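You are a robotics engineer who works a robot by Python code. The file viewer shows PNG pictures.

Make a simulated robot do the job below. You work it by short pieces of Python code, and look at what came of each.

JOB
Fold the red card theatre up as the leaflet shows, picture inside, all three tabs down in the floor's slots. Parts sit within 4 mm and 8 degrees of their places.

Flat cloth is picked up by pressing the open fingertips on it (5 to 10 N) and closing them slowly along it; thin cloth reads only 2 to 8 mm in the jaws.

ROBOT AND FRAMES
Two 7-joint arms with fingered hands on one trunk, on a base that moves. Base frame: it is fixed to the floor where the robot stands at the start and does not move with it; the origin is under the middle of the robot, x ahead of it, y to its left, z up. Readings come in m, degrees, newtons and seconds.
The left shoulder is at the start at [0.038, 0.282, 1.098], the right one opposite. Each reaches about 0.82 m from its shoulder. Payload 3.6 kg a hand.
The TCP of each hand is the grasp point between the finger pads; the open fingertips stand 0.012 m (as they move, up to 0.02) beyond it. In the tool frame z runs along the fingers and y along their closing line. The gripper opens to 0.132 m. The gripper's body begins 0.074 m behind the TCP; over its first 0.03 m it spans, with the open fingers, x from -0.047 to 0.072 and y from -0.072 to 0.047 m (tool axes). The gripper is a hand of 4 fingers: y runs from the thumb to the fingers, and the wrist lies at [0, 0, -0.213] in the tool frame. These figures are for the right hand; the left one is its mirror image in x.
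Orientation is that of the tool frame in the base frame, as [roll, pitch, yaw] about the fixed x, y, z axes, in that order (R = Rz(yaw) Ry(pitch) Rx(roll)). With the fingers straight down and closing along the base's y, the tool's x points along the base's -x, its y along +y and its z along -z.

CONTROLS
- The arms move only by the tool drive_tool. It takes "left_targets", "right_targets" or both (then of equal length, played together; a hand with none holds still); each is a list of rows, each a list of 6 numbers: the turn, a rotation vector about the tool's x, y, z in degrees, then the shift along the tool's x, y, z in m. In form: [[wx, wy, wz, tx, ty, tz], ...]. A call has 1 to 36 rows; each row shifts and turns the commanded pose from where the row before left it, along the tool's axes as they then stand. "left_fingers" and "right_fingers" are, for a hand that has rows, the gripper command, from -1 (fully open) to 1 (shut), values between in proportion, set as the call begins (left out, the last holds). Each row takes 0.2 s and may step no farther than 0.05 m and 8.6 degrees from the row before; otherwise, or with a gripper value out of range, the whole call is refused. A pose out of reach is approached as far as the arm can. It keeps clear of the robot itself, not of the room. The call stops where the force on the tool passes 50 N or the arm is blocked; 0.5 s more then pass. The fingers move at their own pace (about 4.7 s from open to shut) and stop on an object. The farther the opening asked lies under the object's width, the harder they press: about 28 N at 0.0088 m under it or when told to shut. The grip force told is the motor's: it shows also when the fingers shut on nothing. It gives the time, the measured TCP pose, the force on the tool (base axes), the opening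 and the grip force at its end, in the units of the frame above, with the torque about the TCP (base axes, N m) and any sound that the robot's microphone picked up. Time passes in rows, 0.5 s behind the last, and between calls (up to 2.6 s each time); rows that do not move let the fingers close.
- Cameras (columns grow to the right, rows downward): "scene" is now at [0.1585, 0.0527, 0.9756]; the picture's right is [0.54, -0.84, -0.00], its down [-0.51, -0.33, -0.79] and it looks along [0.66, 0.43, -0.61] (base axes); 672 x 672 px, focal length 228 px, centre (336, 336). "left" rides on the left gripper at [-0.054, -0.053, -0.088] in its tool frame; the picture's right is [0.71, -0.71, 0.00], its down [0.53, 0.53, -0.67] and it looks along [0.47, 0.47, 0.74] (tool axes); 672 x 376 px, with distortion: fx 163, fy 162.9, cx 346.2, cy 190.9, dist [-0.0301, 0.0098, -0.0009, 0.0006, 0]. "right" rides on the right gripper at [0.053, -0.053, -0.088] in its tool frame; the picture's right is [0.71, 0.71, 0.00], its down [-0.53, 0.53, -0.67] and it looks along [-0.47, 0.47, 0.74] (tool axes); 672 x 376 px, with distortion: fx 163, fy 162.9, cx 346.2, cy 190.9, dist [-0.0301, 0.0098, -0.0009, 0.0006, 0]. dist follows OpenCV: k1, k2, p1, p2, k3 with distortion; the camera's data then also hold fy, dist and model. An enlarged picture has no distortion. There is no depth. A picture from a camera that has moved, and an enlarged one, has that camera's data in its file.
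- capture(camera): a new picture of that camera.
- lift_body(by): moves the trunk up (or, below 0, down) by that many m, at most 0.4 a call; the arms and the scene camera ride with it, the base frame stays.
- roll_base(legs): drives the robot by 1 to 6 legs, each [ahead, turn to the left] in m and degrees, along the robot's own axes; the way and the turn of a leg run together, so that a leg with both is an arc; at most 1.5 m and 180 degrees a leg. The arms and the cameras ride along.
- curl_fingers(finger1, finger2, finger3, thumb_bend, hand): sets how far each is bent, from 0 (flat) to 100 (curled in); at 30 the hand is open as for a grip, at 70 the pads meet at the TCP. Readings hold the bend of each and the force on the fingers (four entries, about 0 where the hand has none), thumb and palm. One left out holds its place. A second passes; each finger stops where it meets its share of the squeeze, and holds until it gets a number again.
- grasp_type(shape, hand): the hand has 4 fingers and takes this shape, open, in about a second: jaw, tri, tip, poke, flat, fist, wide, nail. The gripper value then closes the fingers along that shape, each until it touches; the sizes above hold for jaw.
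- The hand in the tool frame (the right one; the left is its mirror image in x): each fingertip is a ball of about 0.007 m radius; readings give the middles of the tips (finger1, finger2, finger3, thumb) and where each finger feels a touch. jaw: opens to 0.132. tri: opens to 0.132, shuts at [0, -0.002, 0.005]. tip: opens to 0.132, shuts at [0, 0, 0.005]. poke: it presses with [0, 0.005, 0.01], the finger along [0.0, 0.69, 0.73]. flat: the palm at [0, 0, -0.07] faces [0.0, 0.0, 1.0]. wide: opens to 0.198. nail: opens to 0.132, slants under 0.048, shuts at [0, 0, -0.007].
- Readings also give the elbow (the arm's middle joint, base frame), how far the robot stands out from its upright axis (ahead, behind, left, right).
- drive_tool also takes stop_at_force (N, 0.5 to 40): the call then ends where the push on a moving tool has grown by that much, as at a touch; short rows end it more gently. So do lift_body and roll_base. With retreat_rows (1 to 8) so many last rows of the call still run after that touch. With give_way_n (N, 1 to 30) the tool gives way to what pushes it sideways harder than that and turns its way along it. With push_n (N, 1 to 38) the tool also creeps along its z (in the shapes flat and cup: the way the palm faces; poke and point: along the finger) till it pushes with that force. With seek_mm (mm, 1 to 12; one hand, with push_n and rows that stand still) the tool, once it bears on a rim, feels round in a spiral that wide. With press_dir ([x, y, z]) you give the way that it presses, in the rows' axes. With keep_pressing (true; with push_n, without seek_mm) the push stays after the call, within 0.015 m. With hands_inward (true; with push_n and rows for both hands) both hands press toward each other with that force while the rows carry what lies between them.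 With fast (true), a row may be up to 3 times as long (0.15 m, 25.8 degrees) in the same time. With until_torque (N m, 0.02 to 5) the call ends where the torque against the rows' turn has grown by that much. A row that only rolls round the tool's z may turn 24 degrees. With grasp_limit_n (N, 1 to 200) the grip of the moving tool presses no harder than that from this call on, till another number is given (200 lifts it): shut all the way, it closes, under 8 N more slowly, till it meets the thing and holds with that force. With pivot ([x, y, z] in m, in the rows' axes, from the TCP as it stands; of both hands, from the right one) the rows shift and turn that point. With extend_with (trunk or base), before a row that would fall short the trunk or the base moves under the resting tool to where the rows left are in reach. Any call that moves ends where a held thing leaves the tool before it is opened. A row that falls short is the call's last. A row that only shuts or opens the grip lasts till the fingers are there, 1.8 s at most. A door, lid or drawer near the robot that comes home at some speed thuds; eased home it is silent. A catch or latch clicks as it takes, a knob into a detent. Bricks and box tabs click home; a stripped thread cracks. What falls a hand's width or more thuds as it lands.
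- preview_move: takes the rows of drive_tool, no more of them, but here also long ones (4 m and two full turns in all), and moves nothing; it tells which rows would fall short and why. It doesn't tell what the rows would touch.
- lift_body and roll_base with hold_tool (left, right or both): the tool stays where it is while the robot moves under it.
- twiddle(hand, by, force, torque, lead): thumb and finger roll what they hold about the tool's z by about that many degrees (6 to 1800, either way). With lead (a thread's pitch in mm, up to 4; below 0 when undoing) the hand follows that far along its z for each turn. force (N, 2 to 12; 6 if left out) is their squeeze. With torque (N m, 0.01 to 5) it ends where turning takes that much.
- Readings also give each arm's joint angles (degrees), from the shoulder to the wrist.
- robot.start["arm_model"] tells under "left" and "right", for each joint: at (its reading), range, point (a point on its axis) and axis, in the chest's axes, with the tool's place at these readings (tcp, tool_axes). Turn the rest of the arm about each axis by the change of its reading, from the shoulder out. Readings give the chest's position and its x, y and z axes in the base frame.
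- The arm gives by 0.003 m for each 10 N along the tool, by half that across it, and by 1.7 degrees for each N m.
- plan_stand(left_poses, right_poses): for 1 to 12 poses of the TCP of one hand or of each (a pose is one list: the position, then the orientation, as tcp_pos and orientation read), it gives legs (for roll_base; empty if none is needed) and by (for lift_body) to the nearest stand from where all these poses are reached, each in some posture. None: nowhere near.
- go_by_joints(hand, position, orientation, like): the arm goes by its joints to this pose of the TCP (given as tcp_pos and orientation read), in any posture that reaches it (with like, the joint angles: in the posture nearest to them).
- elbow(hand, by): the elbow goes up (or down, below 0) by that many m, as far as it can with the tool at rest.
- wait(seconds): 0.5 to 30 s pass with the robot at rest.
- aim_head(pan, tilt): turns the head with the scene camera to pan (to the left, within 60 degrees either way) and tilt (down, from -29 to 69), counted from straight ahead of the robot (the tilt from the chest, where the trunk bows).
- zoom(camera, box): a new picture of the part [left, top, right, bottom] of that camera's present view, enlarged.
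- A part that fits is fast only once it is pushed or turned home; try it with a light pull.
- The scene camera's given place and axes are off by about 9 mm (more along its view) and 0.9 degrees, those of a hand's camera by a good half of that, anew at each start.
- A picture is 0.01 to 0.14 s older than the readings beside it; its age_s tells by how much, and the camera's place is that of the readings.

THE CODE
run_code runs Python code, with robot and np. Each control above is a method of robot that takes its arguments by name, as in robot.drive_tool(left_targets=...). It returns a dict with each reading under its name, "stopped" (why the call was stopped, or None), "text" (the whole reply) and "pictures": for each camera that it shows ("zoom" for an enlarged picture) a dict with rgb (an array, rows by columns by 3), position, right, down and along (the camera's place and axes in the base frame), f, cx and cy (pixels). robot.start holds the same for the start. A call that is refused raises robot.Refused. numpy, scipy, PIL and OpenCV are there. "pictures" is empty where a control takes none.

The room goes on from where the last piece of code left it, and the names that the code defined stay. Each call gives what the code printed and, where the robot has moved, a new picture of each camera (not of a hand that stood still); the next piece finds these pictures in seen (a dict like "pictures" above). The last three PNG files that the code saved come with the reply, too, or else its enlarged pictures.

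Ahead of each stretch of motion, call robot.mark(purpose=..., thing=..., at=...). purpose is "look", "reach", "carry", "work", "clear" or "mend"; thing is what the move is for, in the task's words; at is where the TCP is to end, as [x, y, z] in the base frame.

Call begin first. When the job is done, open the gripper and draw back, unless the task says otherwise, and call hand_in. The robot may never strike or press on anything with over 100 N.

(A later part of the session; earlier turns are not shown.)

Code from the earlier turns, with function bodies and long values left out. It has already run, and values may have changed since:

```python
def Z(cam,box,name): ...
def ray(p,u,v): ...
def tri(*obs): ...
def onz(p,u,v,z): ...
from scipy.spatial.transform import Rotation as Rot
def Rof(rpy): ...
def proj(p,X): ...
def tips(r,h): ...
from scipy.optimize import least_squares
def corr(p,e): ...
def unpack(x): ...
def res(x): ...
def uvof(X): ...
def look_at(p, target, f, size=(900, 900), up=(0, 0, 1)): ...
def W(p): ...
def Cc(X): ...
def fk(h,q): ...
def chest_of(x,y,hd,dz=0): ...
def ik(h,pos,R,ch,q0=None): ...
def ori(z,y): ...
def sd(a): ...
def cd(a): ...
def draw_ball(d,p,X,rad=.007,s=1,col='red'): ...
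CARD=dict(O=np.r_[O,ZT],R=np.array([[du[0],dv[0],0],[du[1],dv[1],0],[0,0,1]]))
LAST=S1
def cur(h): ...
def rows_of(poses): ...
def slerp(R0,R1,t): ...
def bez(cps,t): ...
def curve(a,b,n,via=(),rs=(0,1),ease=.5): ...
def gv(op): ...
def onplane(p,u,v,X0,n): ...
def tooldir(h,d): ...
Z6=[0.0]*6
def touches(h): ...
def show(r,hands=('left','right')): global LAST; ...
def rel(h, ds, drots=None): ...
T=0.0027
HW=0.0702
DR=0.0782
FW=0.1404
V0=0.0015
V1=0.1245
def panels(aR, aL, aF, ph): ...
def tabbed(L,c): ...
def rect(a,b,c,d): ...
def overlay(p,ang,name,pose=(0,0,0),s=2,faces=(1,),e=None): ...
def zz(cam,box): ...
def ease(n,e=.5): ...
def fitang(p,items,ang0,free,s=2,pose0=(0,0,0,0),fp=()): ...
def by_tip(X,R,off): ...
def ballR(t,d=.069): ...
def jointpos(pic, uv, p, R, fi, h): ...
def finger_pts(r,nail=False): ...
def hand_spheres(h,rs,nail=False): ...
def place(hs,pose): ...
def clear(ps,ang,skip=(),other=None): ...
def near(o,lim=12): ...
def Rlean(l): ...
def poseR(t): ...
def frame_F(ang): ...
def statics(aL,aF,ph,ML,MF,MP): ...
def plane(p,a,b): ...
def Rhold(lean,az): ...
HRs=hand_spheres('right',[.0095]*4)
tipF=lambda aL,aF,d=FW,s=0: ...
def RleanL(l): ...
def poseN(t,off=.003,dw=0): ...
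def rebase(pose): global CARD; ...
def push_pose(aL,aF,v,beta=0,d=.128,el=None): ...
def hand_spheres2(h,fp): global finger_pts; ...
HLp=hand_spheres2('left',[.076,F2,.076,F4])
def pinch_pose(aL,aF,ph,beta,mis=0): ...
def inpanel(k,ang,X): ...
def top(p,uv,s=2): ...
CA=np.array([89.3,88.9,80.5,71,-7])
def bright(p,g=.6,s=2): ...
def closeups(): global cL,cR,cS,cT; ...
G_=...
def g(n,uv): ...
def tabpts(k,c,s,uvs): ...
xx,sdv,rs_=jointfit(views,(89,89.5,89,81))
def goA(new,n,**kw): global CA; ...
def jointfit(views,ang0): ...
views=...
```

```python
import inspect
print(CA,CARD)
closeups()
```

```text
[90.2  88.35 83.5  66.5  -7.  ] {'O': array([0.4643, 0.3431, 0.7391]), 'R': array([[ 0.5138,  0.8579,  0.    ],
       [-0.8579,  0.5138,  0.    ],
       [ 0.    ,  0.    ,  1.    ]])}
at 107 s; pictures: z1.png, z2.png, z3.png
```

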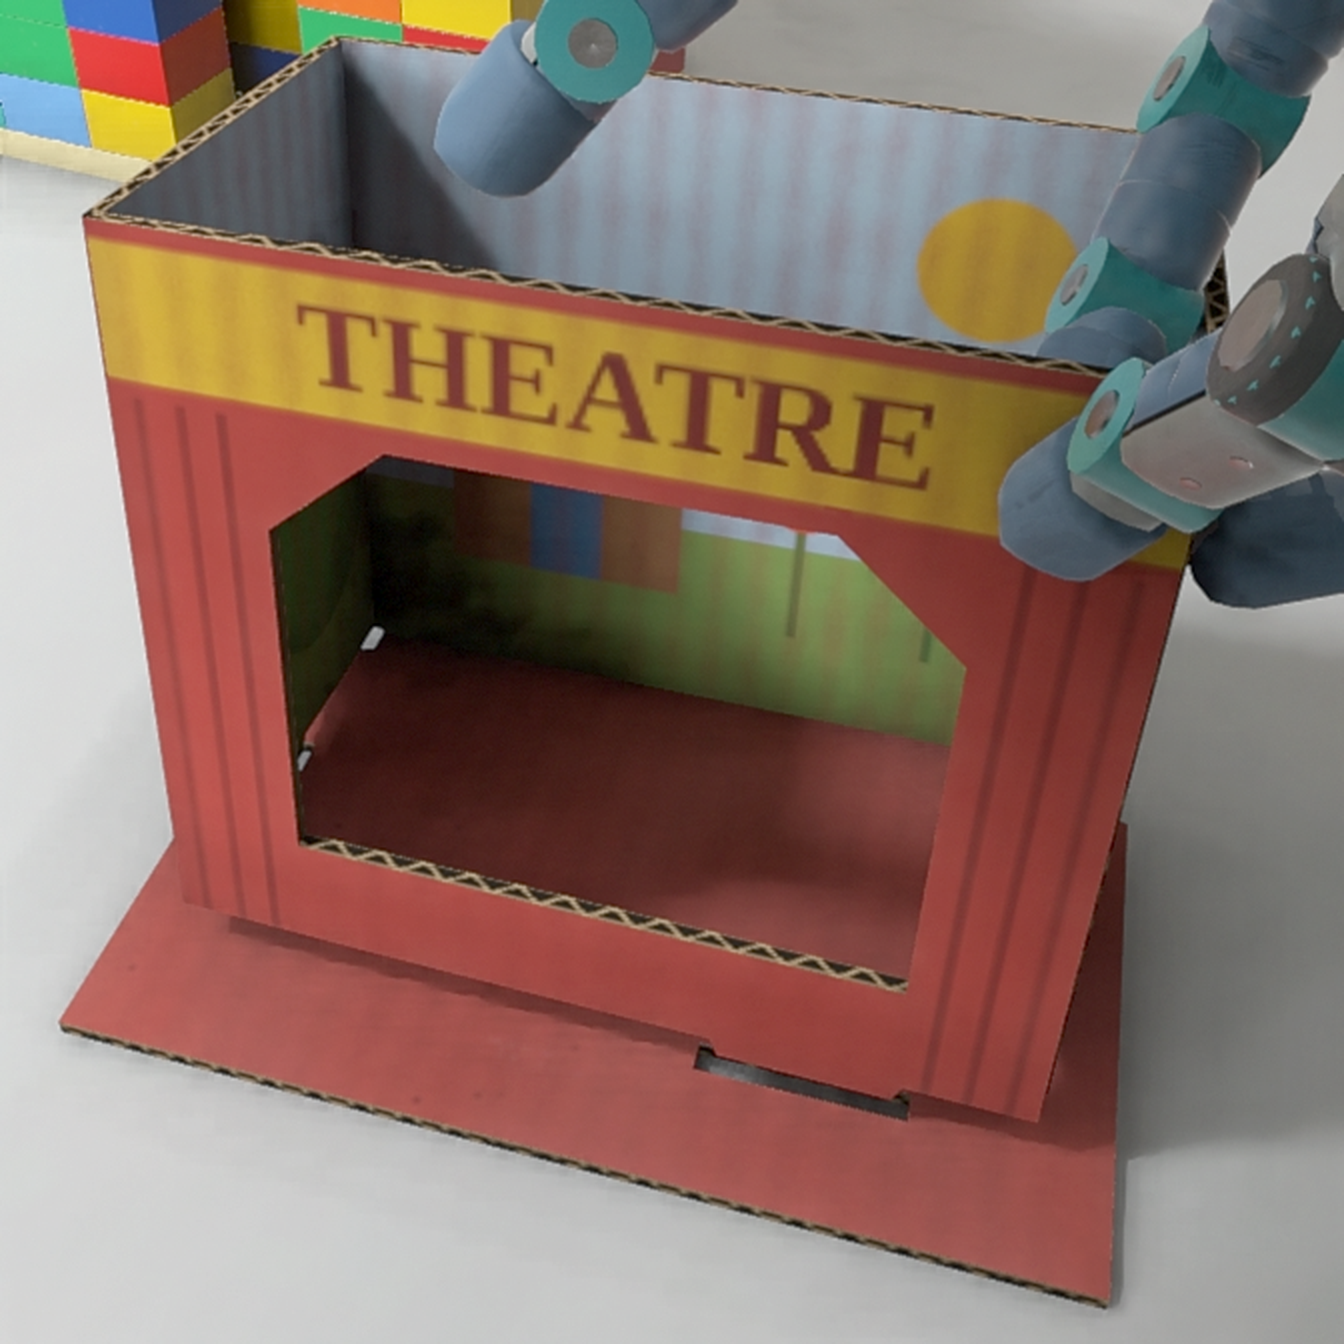

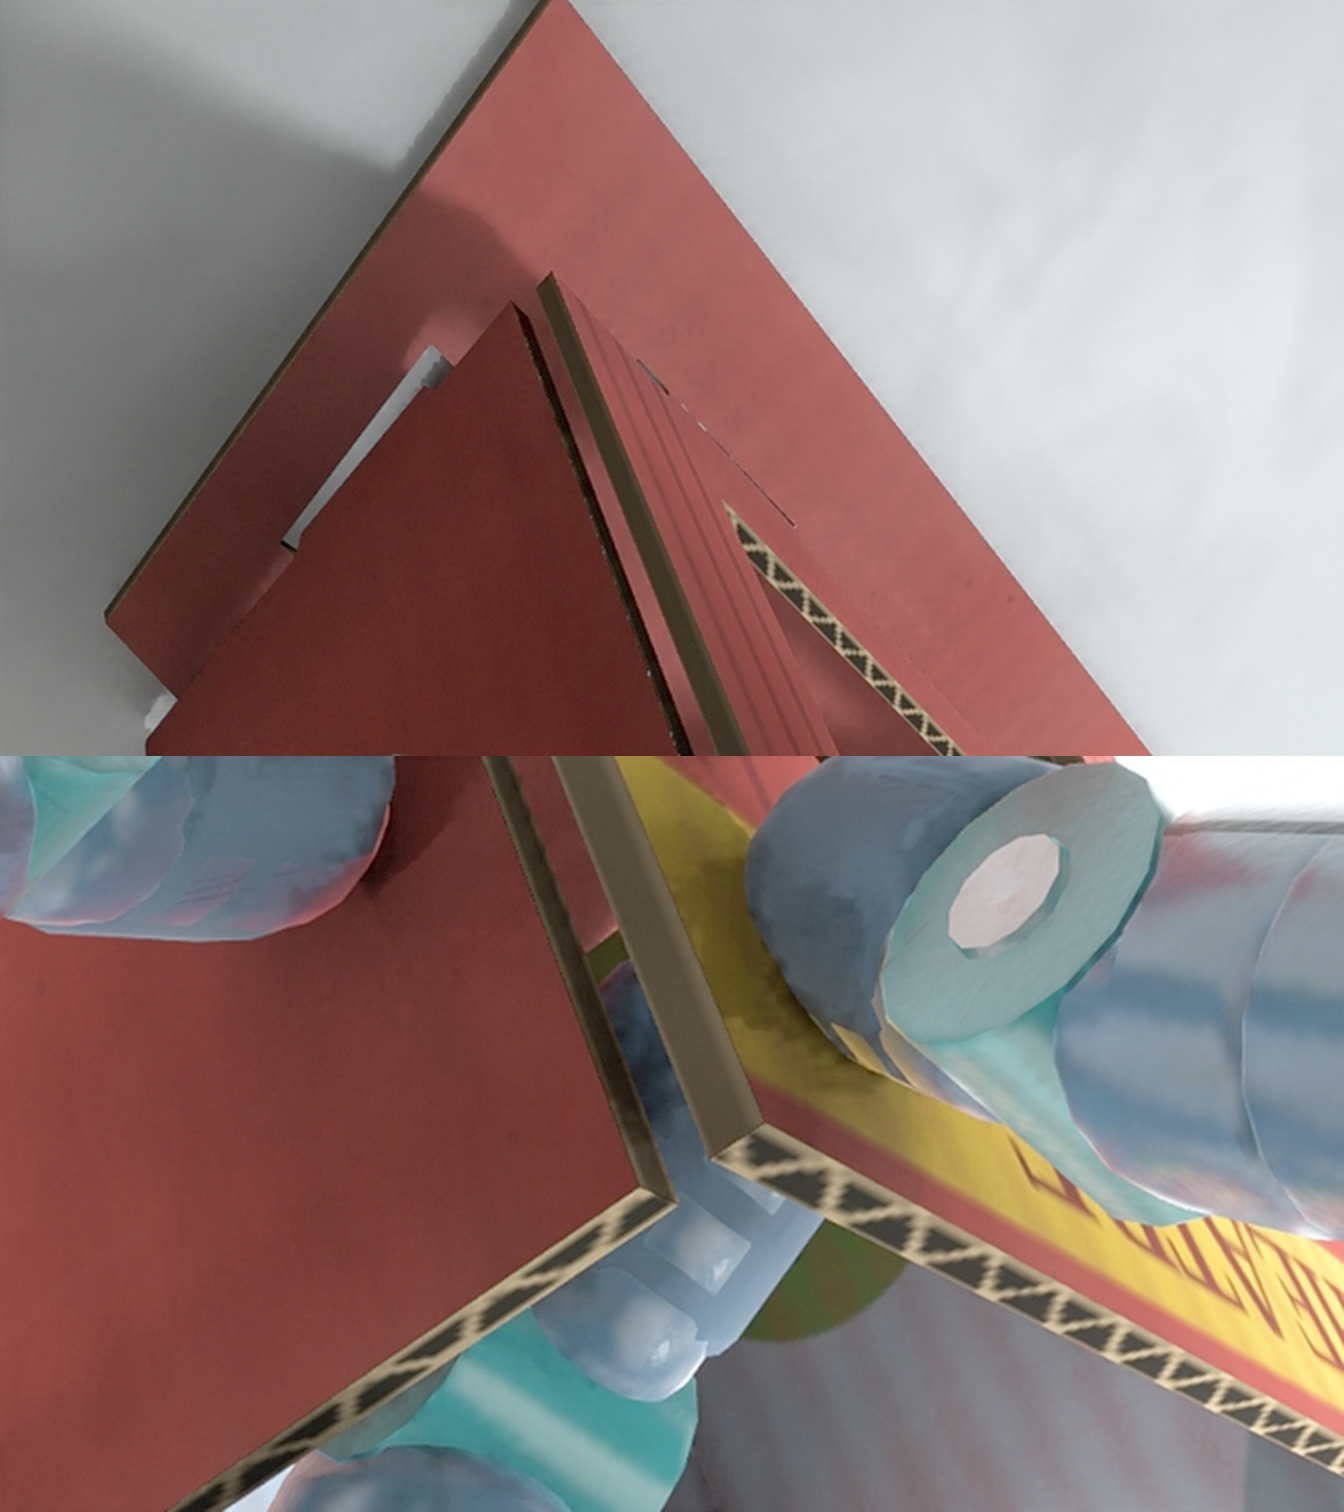

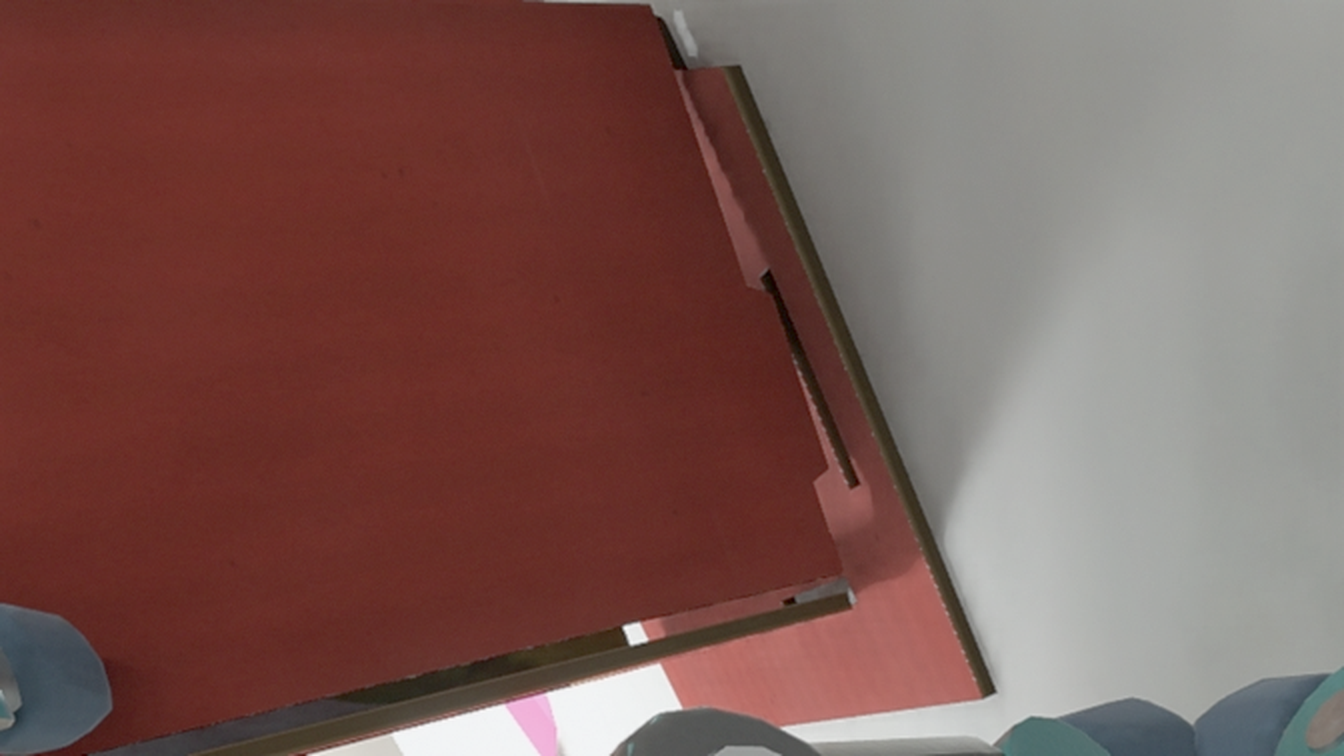

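```python
rebase((-0.0016,0.0003,0.62,0))
new=CA+[-.2,1.1,2.8,0,0]
p0=pinch_pose(*CA)[0];p1=pinch_pose(*new)[0];print((p1-p0)@CARD['R'])
robot.mark(purpose='work',thing='red card theatre: tabs into the slots',at=[float(a) for a in cur('left')[0]+p1-p0])
r=goA(new,4,stop_at_force=6)
closeups()
```

```text
[-0.0004 -0.004  -0.0031]
t 108.7 stopped None
   left_mean force [0.03, -0.33, 1.76]
   right_mean force [-0.19, 0.05, 0.1]
left tcp [ 0.0573 -0.0625  0.1191] F [ 0.  -1.1  0.2] w 0.0158 ff [0.2, 11.1, 0.1, 0.0, 11.6, 0.0] q [113.3, 15.0, -106.4, 92.4, 119.7, -79.2, 98.2]
   tips [[79.4, -61.7, 104.2], [58.4, -68.2, 119.4], [-12.9, -67.6, 146.6], [56.8, -79.0, 117.5]] touch [None, [58.4, -72.7, 119.8], None, [57.3, -74.1, 117.1]] [None, [-0.0001, -0.0103, 0.0], None, [-0.0001, -0.0114, 0.003]]
[ 0.2969 -0.1471  1.76  ] [[-0.0262, -0.0004, 0.0045], [-0.0005, -0.0058, -0.0001], [0.0755, 0.0001, 0.0039], [0.0008, -0.0162, 0.0034]] [59.0, 76.0, 27.0, 62.0]
at 109 s; pictures: scene, left, z1.png, z2.png, z3.png
```

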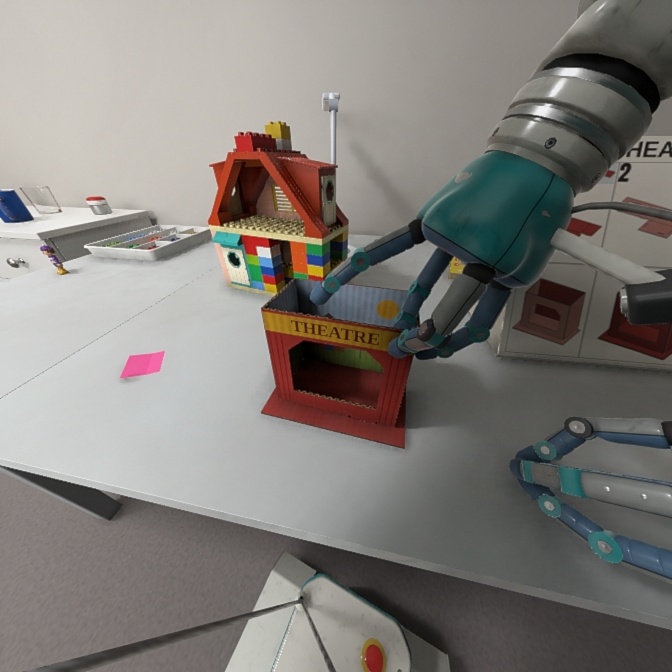

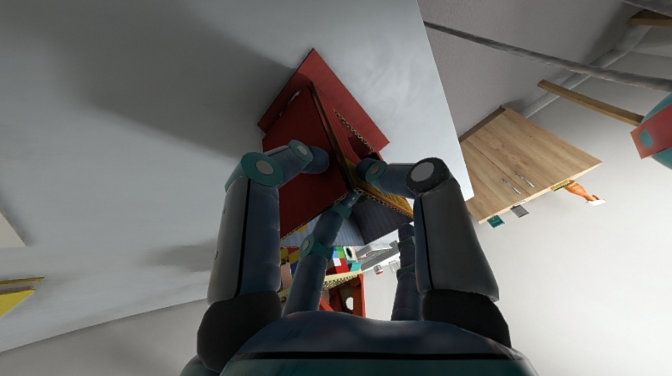

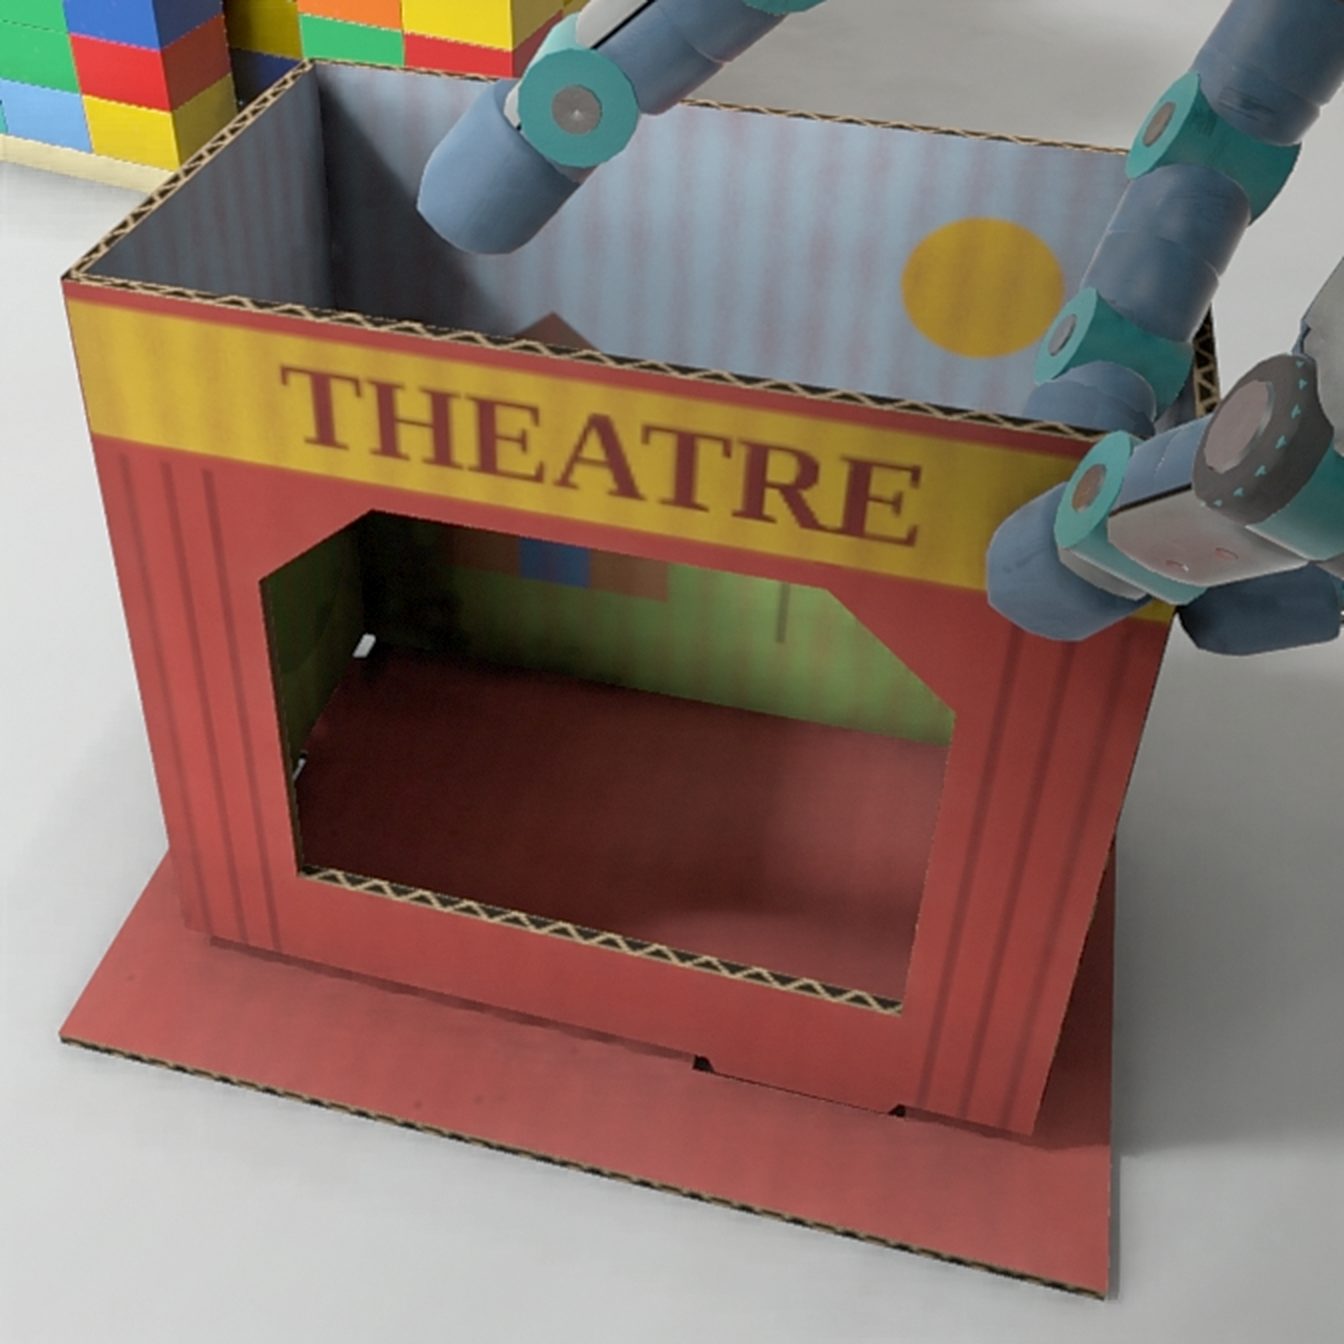

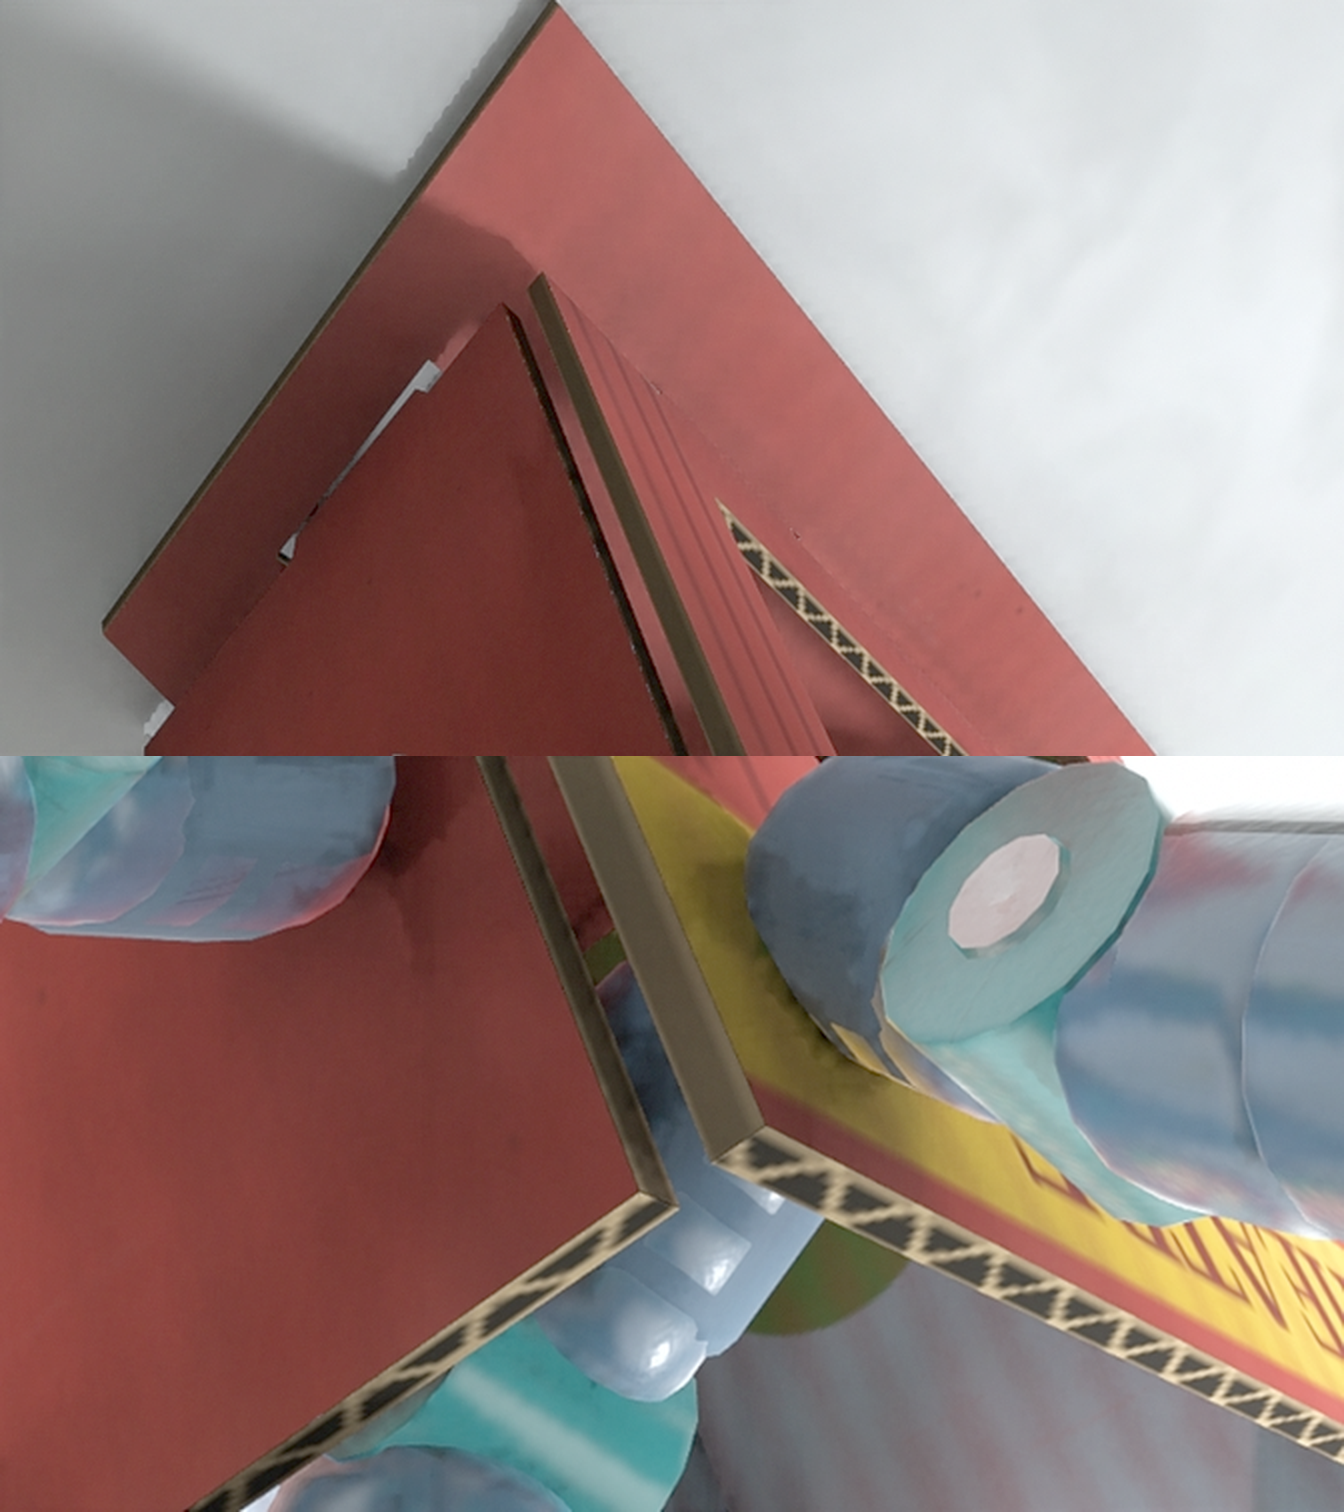

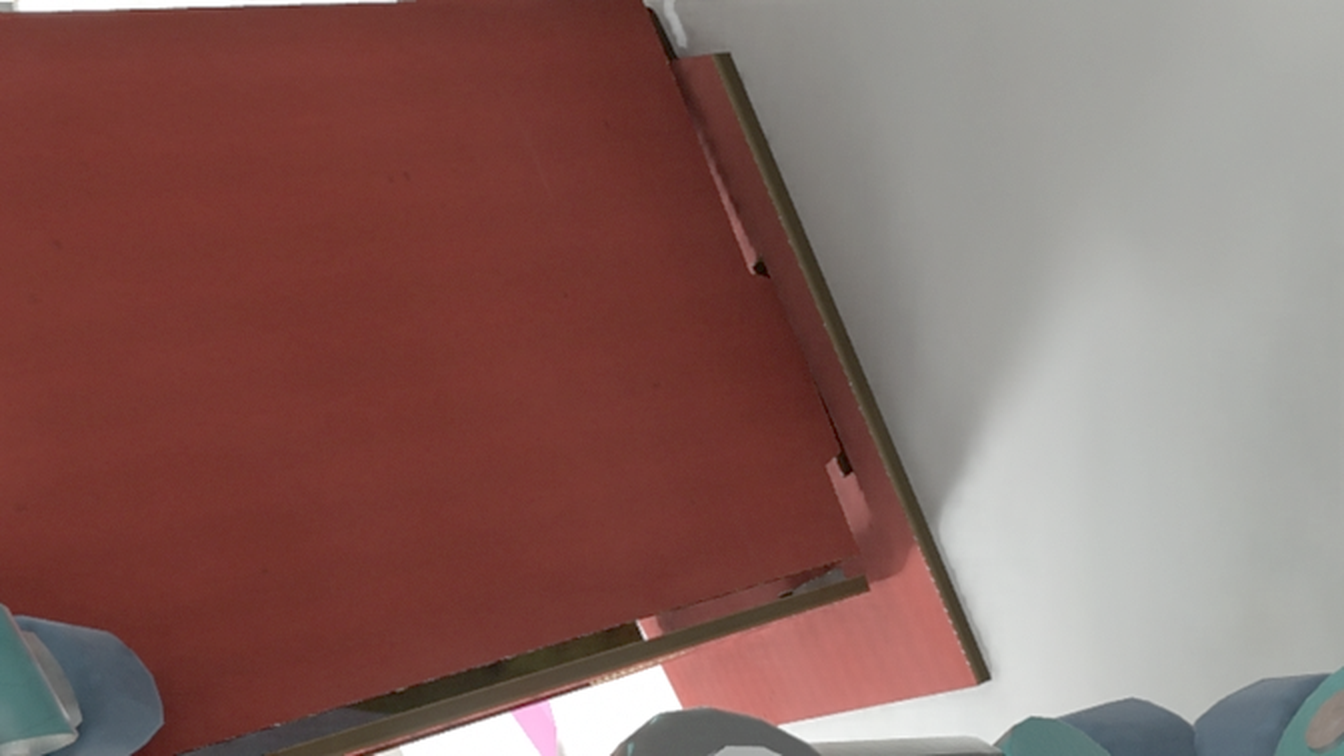

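```python
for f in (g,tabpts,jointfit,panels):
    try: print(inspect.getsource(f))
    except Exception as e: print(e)
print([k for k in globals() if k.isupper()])
a=zz('scene',[335,400,395,435]);bright(a,.7).save('z1.png')
b=zz('left',[305,75,350,120]);bright(b).save('z2.png')
c=zz('right',[275,100,320,160]);bright(c).save('z3.png')
```

```text
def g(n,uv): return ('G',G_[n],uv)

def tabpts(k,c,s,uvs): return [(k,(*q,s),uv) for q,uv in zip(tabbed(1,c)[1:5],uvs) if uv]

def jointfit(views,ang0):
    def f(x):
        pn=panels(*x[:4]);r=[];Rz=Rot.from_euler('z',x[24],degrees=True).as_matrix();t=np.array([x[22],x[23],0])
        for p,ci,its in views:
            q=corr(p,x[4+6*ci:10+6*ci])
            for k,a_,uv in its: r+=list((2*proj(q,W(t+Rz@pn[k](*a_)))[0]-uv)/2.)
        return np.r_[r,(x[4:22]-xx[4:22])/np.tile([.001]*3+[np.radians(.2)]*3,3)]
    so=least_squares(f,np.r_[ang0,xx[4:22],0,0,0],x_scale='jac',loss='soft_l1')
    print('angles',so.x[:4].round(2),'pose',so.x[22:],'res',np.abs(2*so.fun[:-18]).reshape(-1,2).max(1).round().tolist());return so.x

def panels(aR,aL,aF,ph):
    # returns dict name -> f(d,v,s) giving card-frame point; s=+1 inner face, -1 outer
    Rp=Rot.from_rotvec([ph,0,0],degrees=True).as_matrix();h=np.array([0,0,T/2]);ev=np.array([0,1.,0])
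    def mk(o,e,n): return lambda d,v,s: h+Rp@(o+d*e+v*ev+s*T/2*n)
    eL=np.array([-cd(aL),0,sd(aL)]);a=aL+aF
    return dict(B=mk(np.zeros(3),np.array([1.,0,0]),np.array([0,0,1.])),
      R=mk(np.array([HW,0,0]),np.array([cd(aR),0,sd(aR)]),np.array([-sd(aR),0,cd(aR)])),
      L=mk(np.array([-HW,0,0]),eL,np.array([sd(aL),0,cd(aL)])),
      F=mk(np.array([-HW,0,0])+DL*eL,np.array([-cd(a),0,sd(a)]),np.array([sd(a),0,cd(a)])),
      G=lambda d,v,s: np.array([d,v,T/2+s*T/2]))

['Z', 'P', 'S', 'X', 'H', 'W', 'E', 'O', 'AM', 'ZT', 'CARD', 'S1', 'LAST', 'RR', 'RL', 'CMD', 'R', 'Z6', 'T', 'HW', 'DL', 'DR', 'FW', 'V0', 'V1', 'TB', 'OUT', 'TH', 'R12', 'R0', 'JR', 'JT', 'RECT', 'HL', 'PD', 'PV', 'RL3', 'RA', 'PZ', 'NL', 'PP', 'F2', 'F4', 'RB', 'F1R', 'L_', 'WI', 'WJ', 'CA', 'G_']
at 109 s; pictures: z1.png, z2.png, z3.png
```

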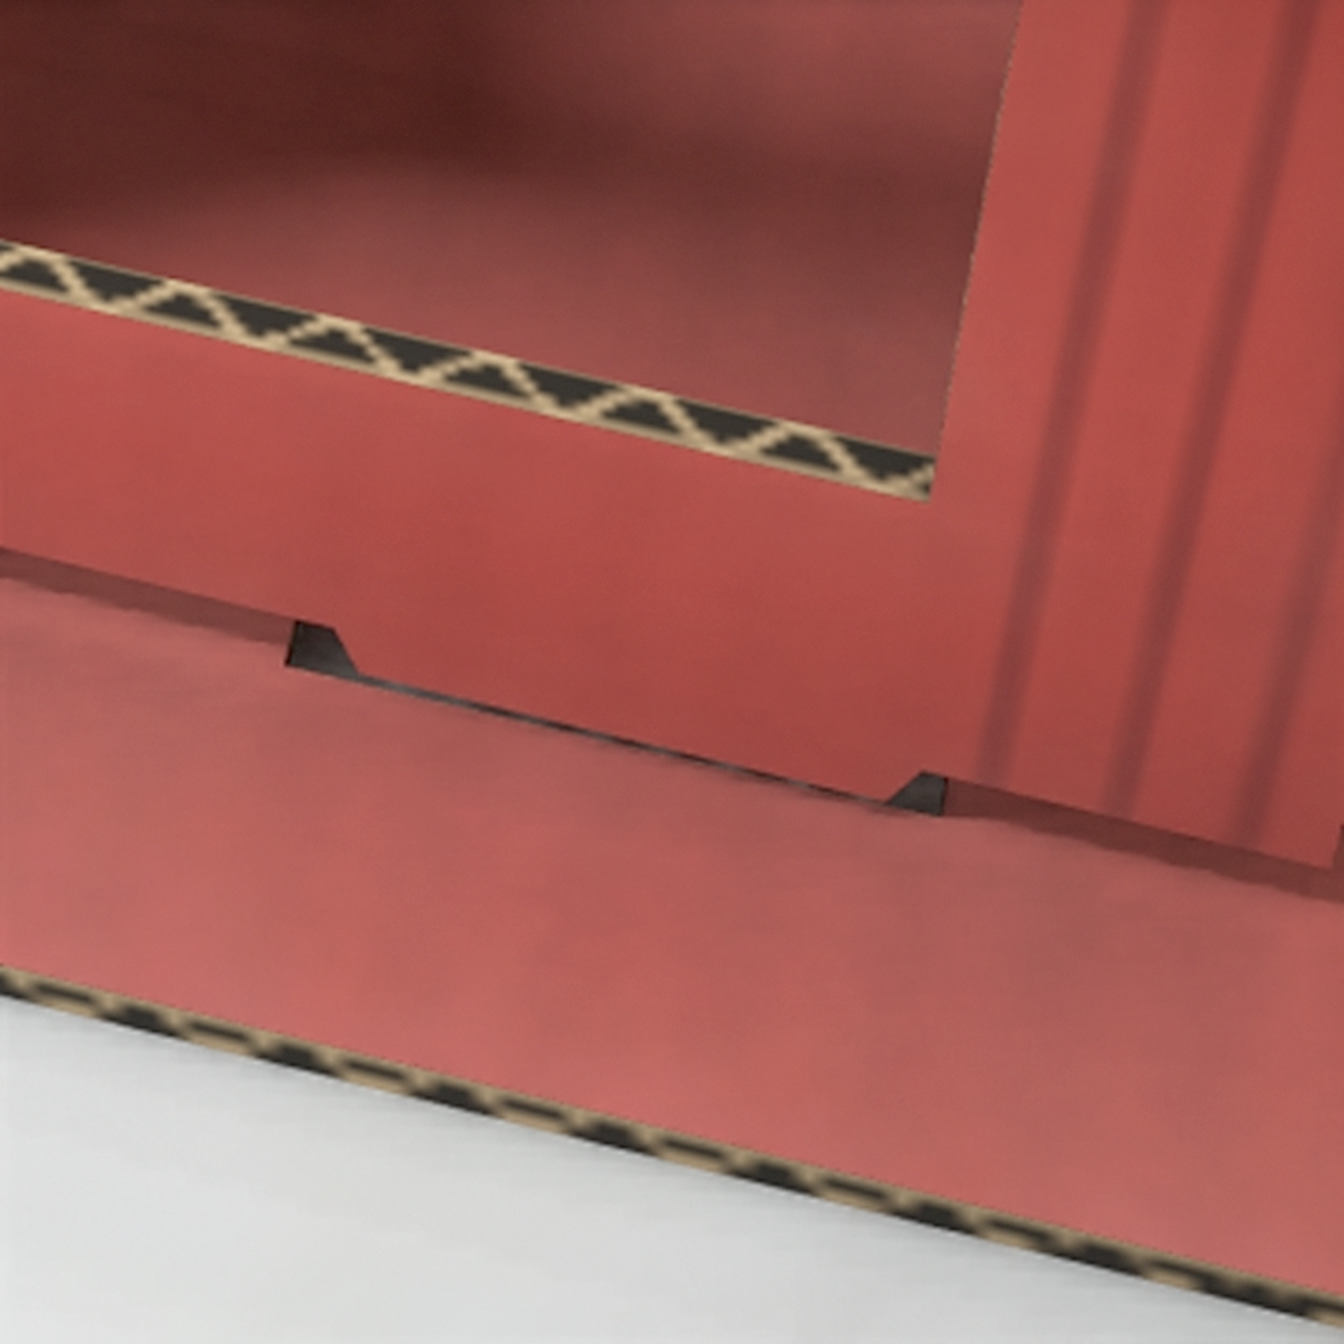

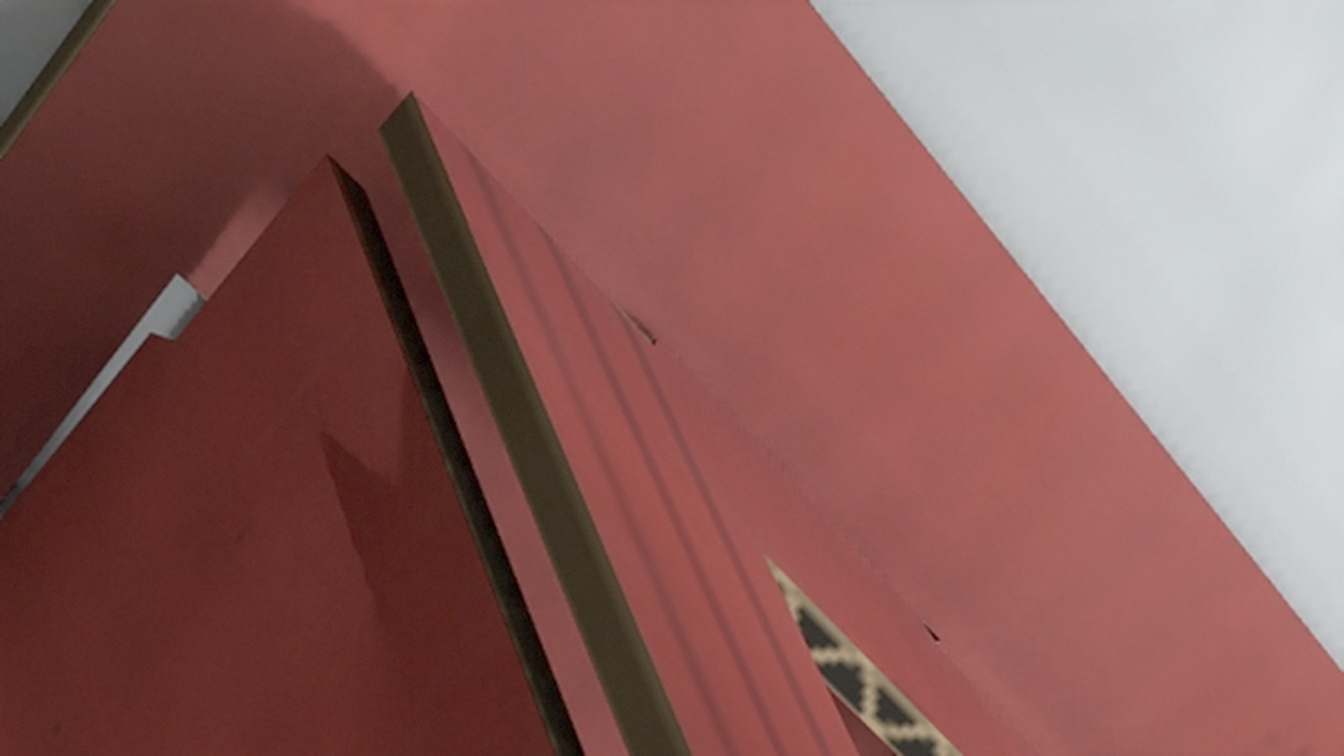

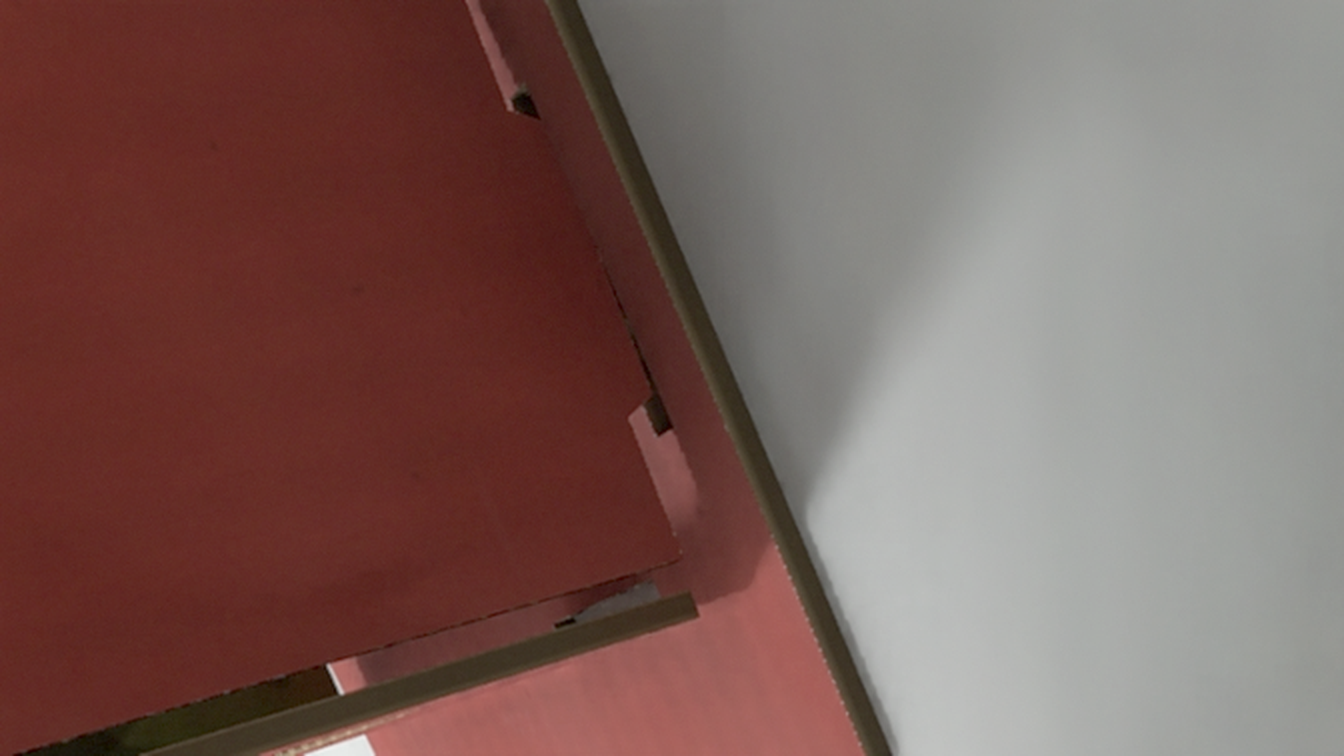

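```python
views=[(cS,0,[g('nl',(59,1034)),g('nr',(1106,1294)),('F',(0,V1,-1),(70,279)),('F',(FW,V0,-1),(1032,1135)),('F',(.022,.022,-1),(297,874)),('F',(.1184,.022,-1),(900,1014)),('L',(0,V1,1),(315,68))]),
(a,0,[g('Fnl',(285,665)),g('Fnr',(942,815)),('F',(FW,V0,-1),(1332,868)),('F',(.1184,.022,-1),(930,499))]+tabpts('F',.1053,-1,[(335,628),(356,673),(886,801),(922,772)])),
(cL,1,[g('nr',(556,2)),g('sr',(104,632)),g('Ron',(429,360)),g('Rof',(276,559)),('F',(FW,V0,-1),(543,272)),('R',(DR,V0,-1),(503,303))]),
(b,1,[g('Ron',(178,273)),('F',(FW,V0,-1),(412,91)),('F',(FW,V0,1),(379,128)),('R',(DR,V0,-1),(328,155))]+tabpts('R',.0502,-1,[None,None,(150,333),(176,340)])),
(cT,1,[('F',(FW,V1,-1),(765,1127-756)),('F',(FW,V1,1),(712,1161-756)),('R',(DR,V1,-1),(639,1189-756)),('R',(DR,V1,1),(678,1206-756))]),
(cR,2,[g('nr',(977,684)),g('sr',(714,55))]),
(c,2,[g('Ron',(673,430)),g('Rin',(659,436)),('F',(FW,V0,-1),(699,616)),('F',(FW,V0,1),(690,592)),('R',(DR,V0,-1),(682,558))]+tabpts('R',.0502,-1,[(509,109),None,(652,397),(628,416)]))]
x=jointfit(views,(90,90,89.5,87))
def tabpos(x):
    pn=panels(*x[:4])
    for k,c_ in (('R',.0502),('L',.0502),('F',.1053)):
        print(k,[(1000*pn[k](c_+d,-.0017,s)).round(1).tolist() for d in(-.0127,.0127) for s in (1,-1)])
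tabpos(x);tabpos([*x[:3],88])
```

```text
angles [89.67 90.43 88.57 86.88] pose [-0.0018  0.0001  1.0652] res [2.0, 1.0, 6.0, 1.0, 1.0, 1.0, 5.0, 2.0, 4.0, 2.0, 3.0, 13.0, 19.0, 18.0, 15.0, 6.0, 1.0, 1.0, 2.0, 2.0, 2.0, 1.0, 1.0, 0.0, 1.0, 1.0, 1.0, 2.0, 1.0, 3.0, 1.0, 2.0, 4.0, 2.0, 2.0, 1.0, 2.0, 0.0, 3.0, 3.0, 2.0]
R [[69.1, -37.5, 1.7], [71.8, -37.5, 1.7], [69.2, -62.9, 3.1], [71.9, -62.9, 3.1]]
L [[-68.6, -37.5, 1.7], [-71.3, -37.5, 1.7], [-68.4, -62.9, 3.1], [-71.1, -62.9, 3.1]]
F [[23.0, -80.3, 4.0], [23.0, -83.0, 4.2], [48.4, -80.8, 4.1], [48.4, -83.5, 4.2]]
R [[69.1, -37.5, 1.0], [71.8, -37.5, 1.0], [69.2, -62.9, 1.8], [71.9, -62.9, 1.8]]
L [[-68.6, -37.5, 1.0], [-71.3, -37.5, 1.0], [-68.4, -62.9, 1.8], [-71.1, -62.9, 1.8]]
F [[23.0, -80.4, 2.5], [23.0, -83.1, 2.6], [48.4, -80.8, 2.5], [48.4, -83.5, 2.6]]
at 109 s; pictures: none, as the robot has not moved
```

```python
show(LAST,['right']);print(LAST['right_fingertips'],LAST['right_bend'])
print(CARD['R'].T@cur('right')[1])
```

```text
t 108.7 stopped None
   left_mean force [0.03, -0.33, 1.76]
   left_still pressing with 8
   right_mean force [-0.19, 0.05, 0.1]
   right_still pressing with 12
right tcp [ 0.1813 -0.1103  0.0399] F [ 0.5 -0.1  0. ] w 0.0 ff [0.1, 0.1, 0.0, 0.0, 0.0, 0.1] q [66.3, 60.5, -101.4, 135.8, 11.8, -30.8, -77.9]
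   tips [[185.2, -105.9, 32.2], [177.9, -114.9, 32.6], [170.7, -111.6, 41.3], [177.9, -104.0, 39.8]] touch [None, None, None, None] None
[[0.0087, 0.0005, 0.0043], [-0.0006, 0.0073, 0.0057], [-0.0093, -0.0007, 0.0055], [0.0, -0.0057, 0.0044]] [69.0, 70.0, 68.0, 69.0]
[[ 0.7584  0.101  -0.6439]
 [ 0.3975 -0.8546  0.3341]
 [-0.5165 -0.5093 -0.6883]]
at 109 s; pictures: none, as the robot has not moved
```

```python
rebase((x[22],x[23],x[24],0));ANG=x[:4].copy()
LAST.pop('left_still pressing with',None);LAST.pop('right_still pressing with',None)
ft=np.array(LAST['right_fingertips'])
oth=place(HLp,cur('left'))
for lean,az in((47,-27),(47,-40),(47,-50),(55,-40),(55,-50),(58,-60)):
    Rn=Rhold(lean,az);tp=by_tip((.068,-.0975,.0027+.007),Rn,ft[0])
    print(lean,az,Cc(tp[0]),(1000*Cc(tp[0]+ft@Rn.T)).round(1).tolist(),'cam',Cc(tp[0]+Rn@[.053,-.053,-.088]))
    print('   ',near(clear(place(HRs,tp),ANG,other=oth),30))
    print('   ',robot.preview_move(right_targets=rows_of(curve(cur('right'),tp,6)))['text'][:300])
```

```text
47 -27 [ 0.0642 -0.1021  0.0174] [[68.0, -97.5, 9.7], [60.8, -106.6, 10.0], [53.6, -103.5, 18.8], [60.7, -95.8, 17.3]] cam [ 0.1556 -0.0645  0.0774]
    {'R': (-3, 'f4_1_0.4'), 'F': (-7, 'f4_1_0.6'), 'G': (-1, 'f1_2_1.0'), 'table': (2, 'f1_2_1.0'), 'other': (6, 'wrist', 'cam')}
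    every row is in reach
right fingertips at the last pose, as now bent (base frame): [[0.417, 0.237, 0.748], [0.407, 0.236, 0.749], [0.405, 0.244, 0.757], [0.415, 0.243, 0.756]]
47 -40 [ 0.0633 -0.1011  0.0174] [[68.0, -97.5, 9.7], [59.0, -104.8, 10.0], [52.6, -100.1, 18.8], [61.3, -94.2, 17.3]] cam [ 0.1608 -0.0851  0.0774]
    {'R': (-1, 'f4_1_0.8'), 'F': (-5, 'f4_1_0.8'), 'G': (-1, 'f1_2_1.0'), 'table': (2, 'f1_2_1.0'), 'other': (23, 'wrist', 'cam')}
    every row is in reach
right fingertips at the last pose, as now bent (base frame): [[0.418, 0.236, 0.749], [0.407, 0.238, 0.749], [0.407, 0.247, 0.757], [0.417, 0.243, 0.756]]
47 -50 [ 0.0627 -0.1002  0.0174] [[68.0, -97.5, 9.7], [57.8, -103.1, 10.0], [52.4, -97.4, 18.8], [62.0, -93.1, 17.3]] cam [ 0.1615 -0.1014  0.0774]
    {'R': (0, 'f4_1_1.0'), 'F': (-4, 'f4_1_1.0'), 'G': (-1, 'f1_2_1.0'), 'table': (2, 'f1_2_1.0')}
    every row is in reach
right fingertips at the last pose, as now bent (base frame): [[0.418, 0.237, 0.748], [0.408, 0.24, 0.749], [0.409, 0.249, 0.757], [0.418, 0.243, 0.756]]
55 -40 [ 0.0641 -0.1018  0.0175] [[68.0, -97.5, 9.7], [59.0, -104.8, 10.3], [53.6, -101.0, 20.1], [62.2, -94.9, 18.3]] cam [ 0.1675 -0.0907  0.068 ]
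    {'R': (2, 'f4_1_1.0'), 'F': (-2, 'f4_1_1.0'), 'G': (-1, 'f1_1_1.0'), 'table': (1, 'f1_1_1.0')}
    every row is in reach
right fingertips at the last pose, as now bent (base frame): [[0.418, 0.236, 0.749], [0.407, 0.238, 0.749], [0.407, 0.246, 0.758], [0.417, 0.242, 0.757]]
55 -50 [ 0.0634 -0.1011  0.0175] [[68.0, -97.5, 9.7], [57.9, -103.2, 10.3], [53.3, -98.4, 20.1], [62.7, -93.9, 18.3]] cam [ 0.1672 -0.1081  0.068 ]
    {'R': (3, 'f4_1_1.0'), 'F': (-1, 'f4_1_1.0'), 'G': (-2, 'f1_1_1.0'), 'table': (1, 'f1_1_1.0')}
    every row is in reach
right fingertips at the last pose, as now bent (base frame): [[0.418, 0.237, 0.749], [0.408, 0.24, 0.749], [0.408, 0.247, 0.758], [0.418, 0.242, 0.757]]
58 -60 [ 0.0631 -0.1006  0.0175] [[68.0, -97.5, 9.7], [57.1, -101.4, 10.5], [53.6, -96.3, 20.6], [63.6, -93.5, 18.6]] cam [ 0.1653 -0.1277  0.0641]
    {'R': (5, 'f4_2_0.5'), 'F': (1, 'f4_2_1.0'), 'G': (-2, 'f1_1_1.0'), 'table': (0, 'f1_1_1.0')}
    every row is in reach
right fingertips at the last pose, as now bent (base frame): [[0.418, 0.236, 0.749], [0.409, 0.242, 0.749], [0.41, 0.248, 0.758], [0.419, 0.242, 0.757]]
at 109 s; pictures: scene
```

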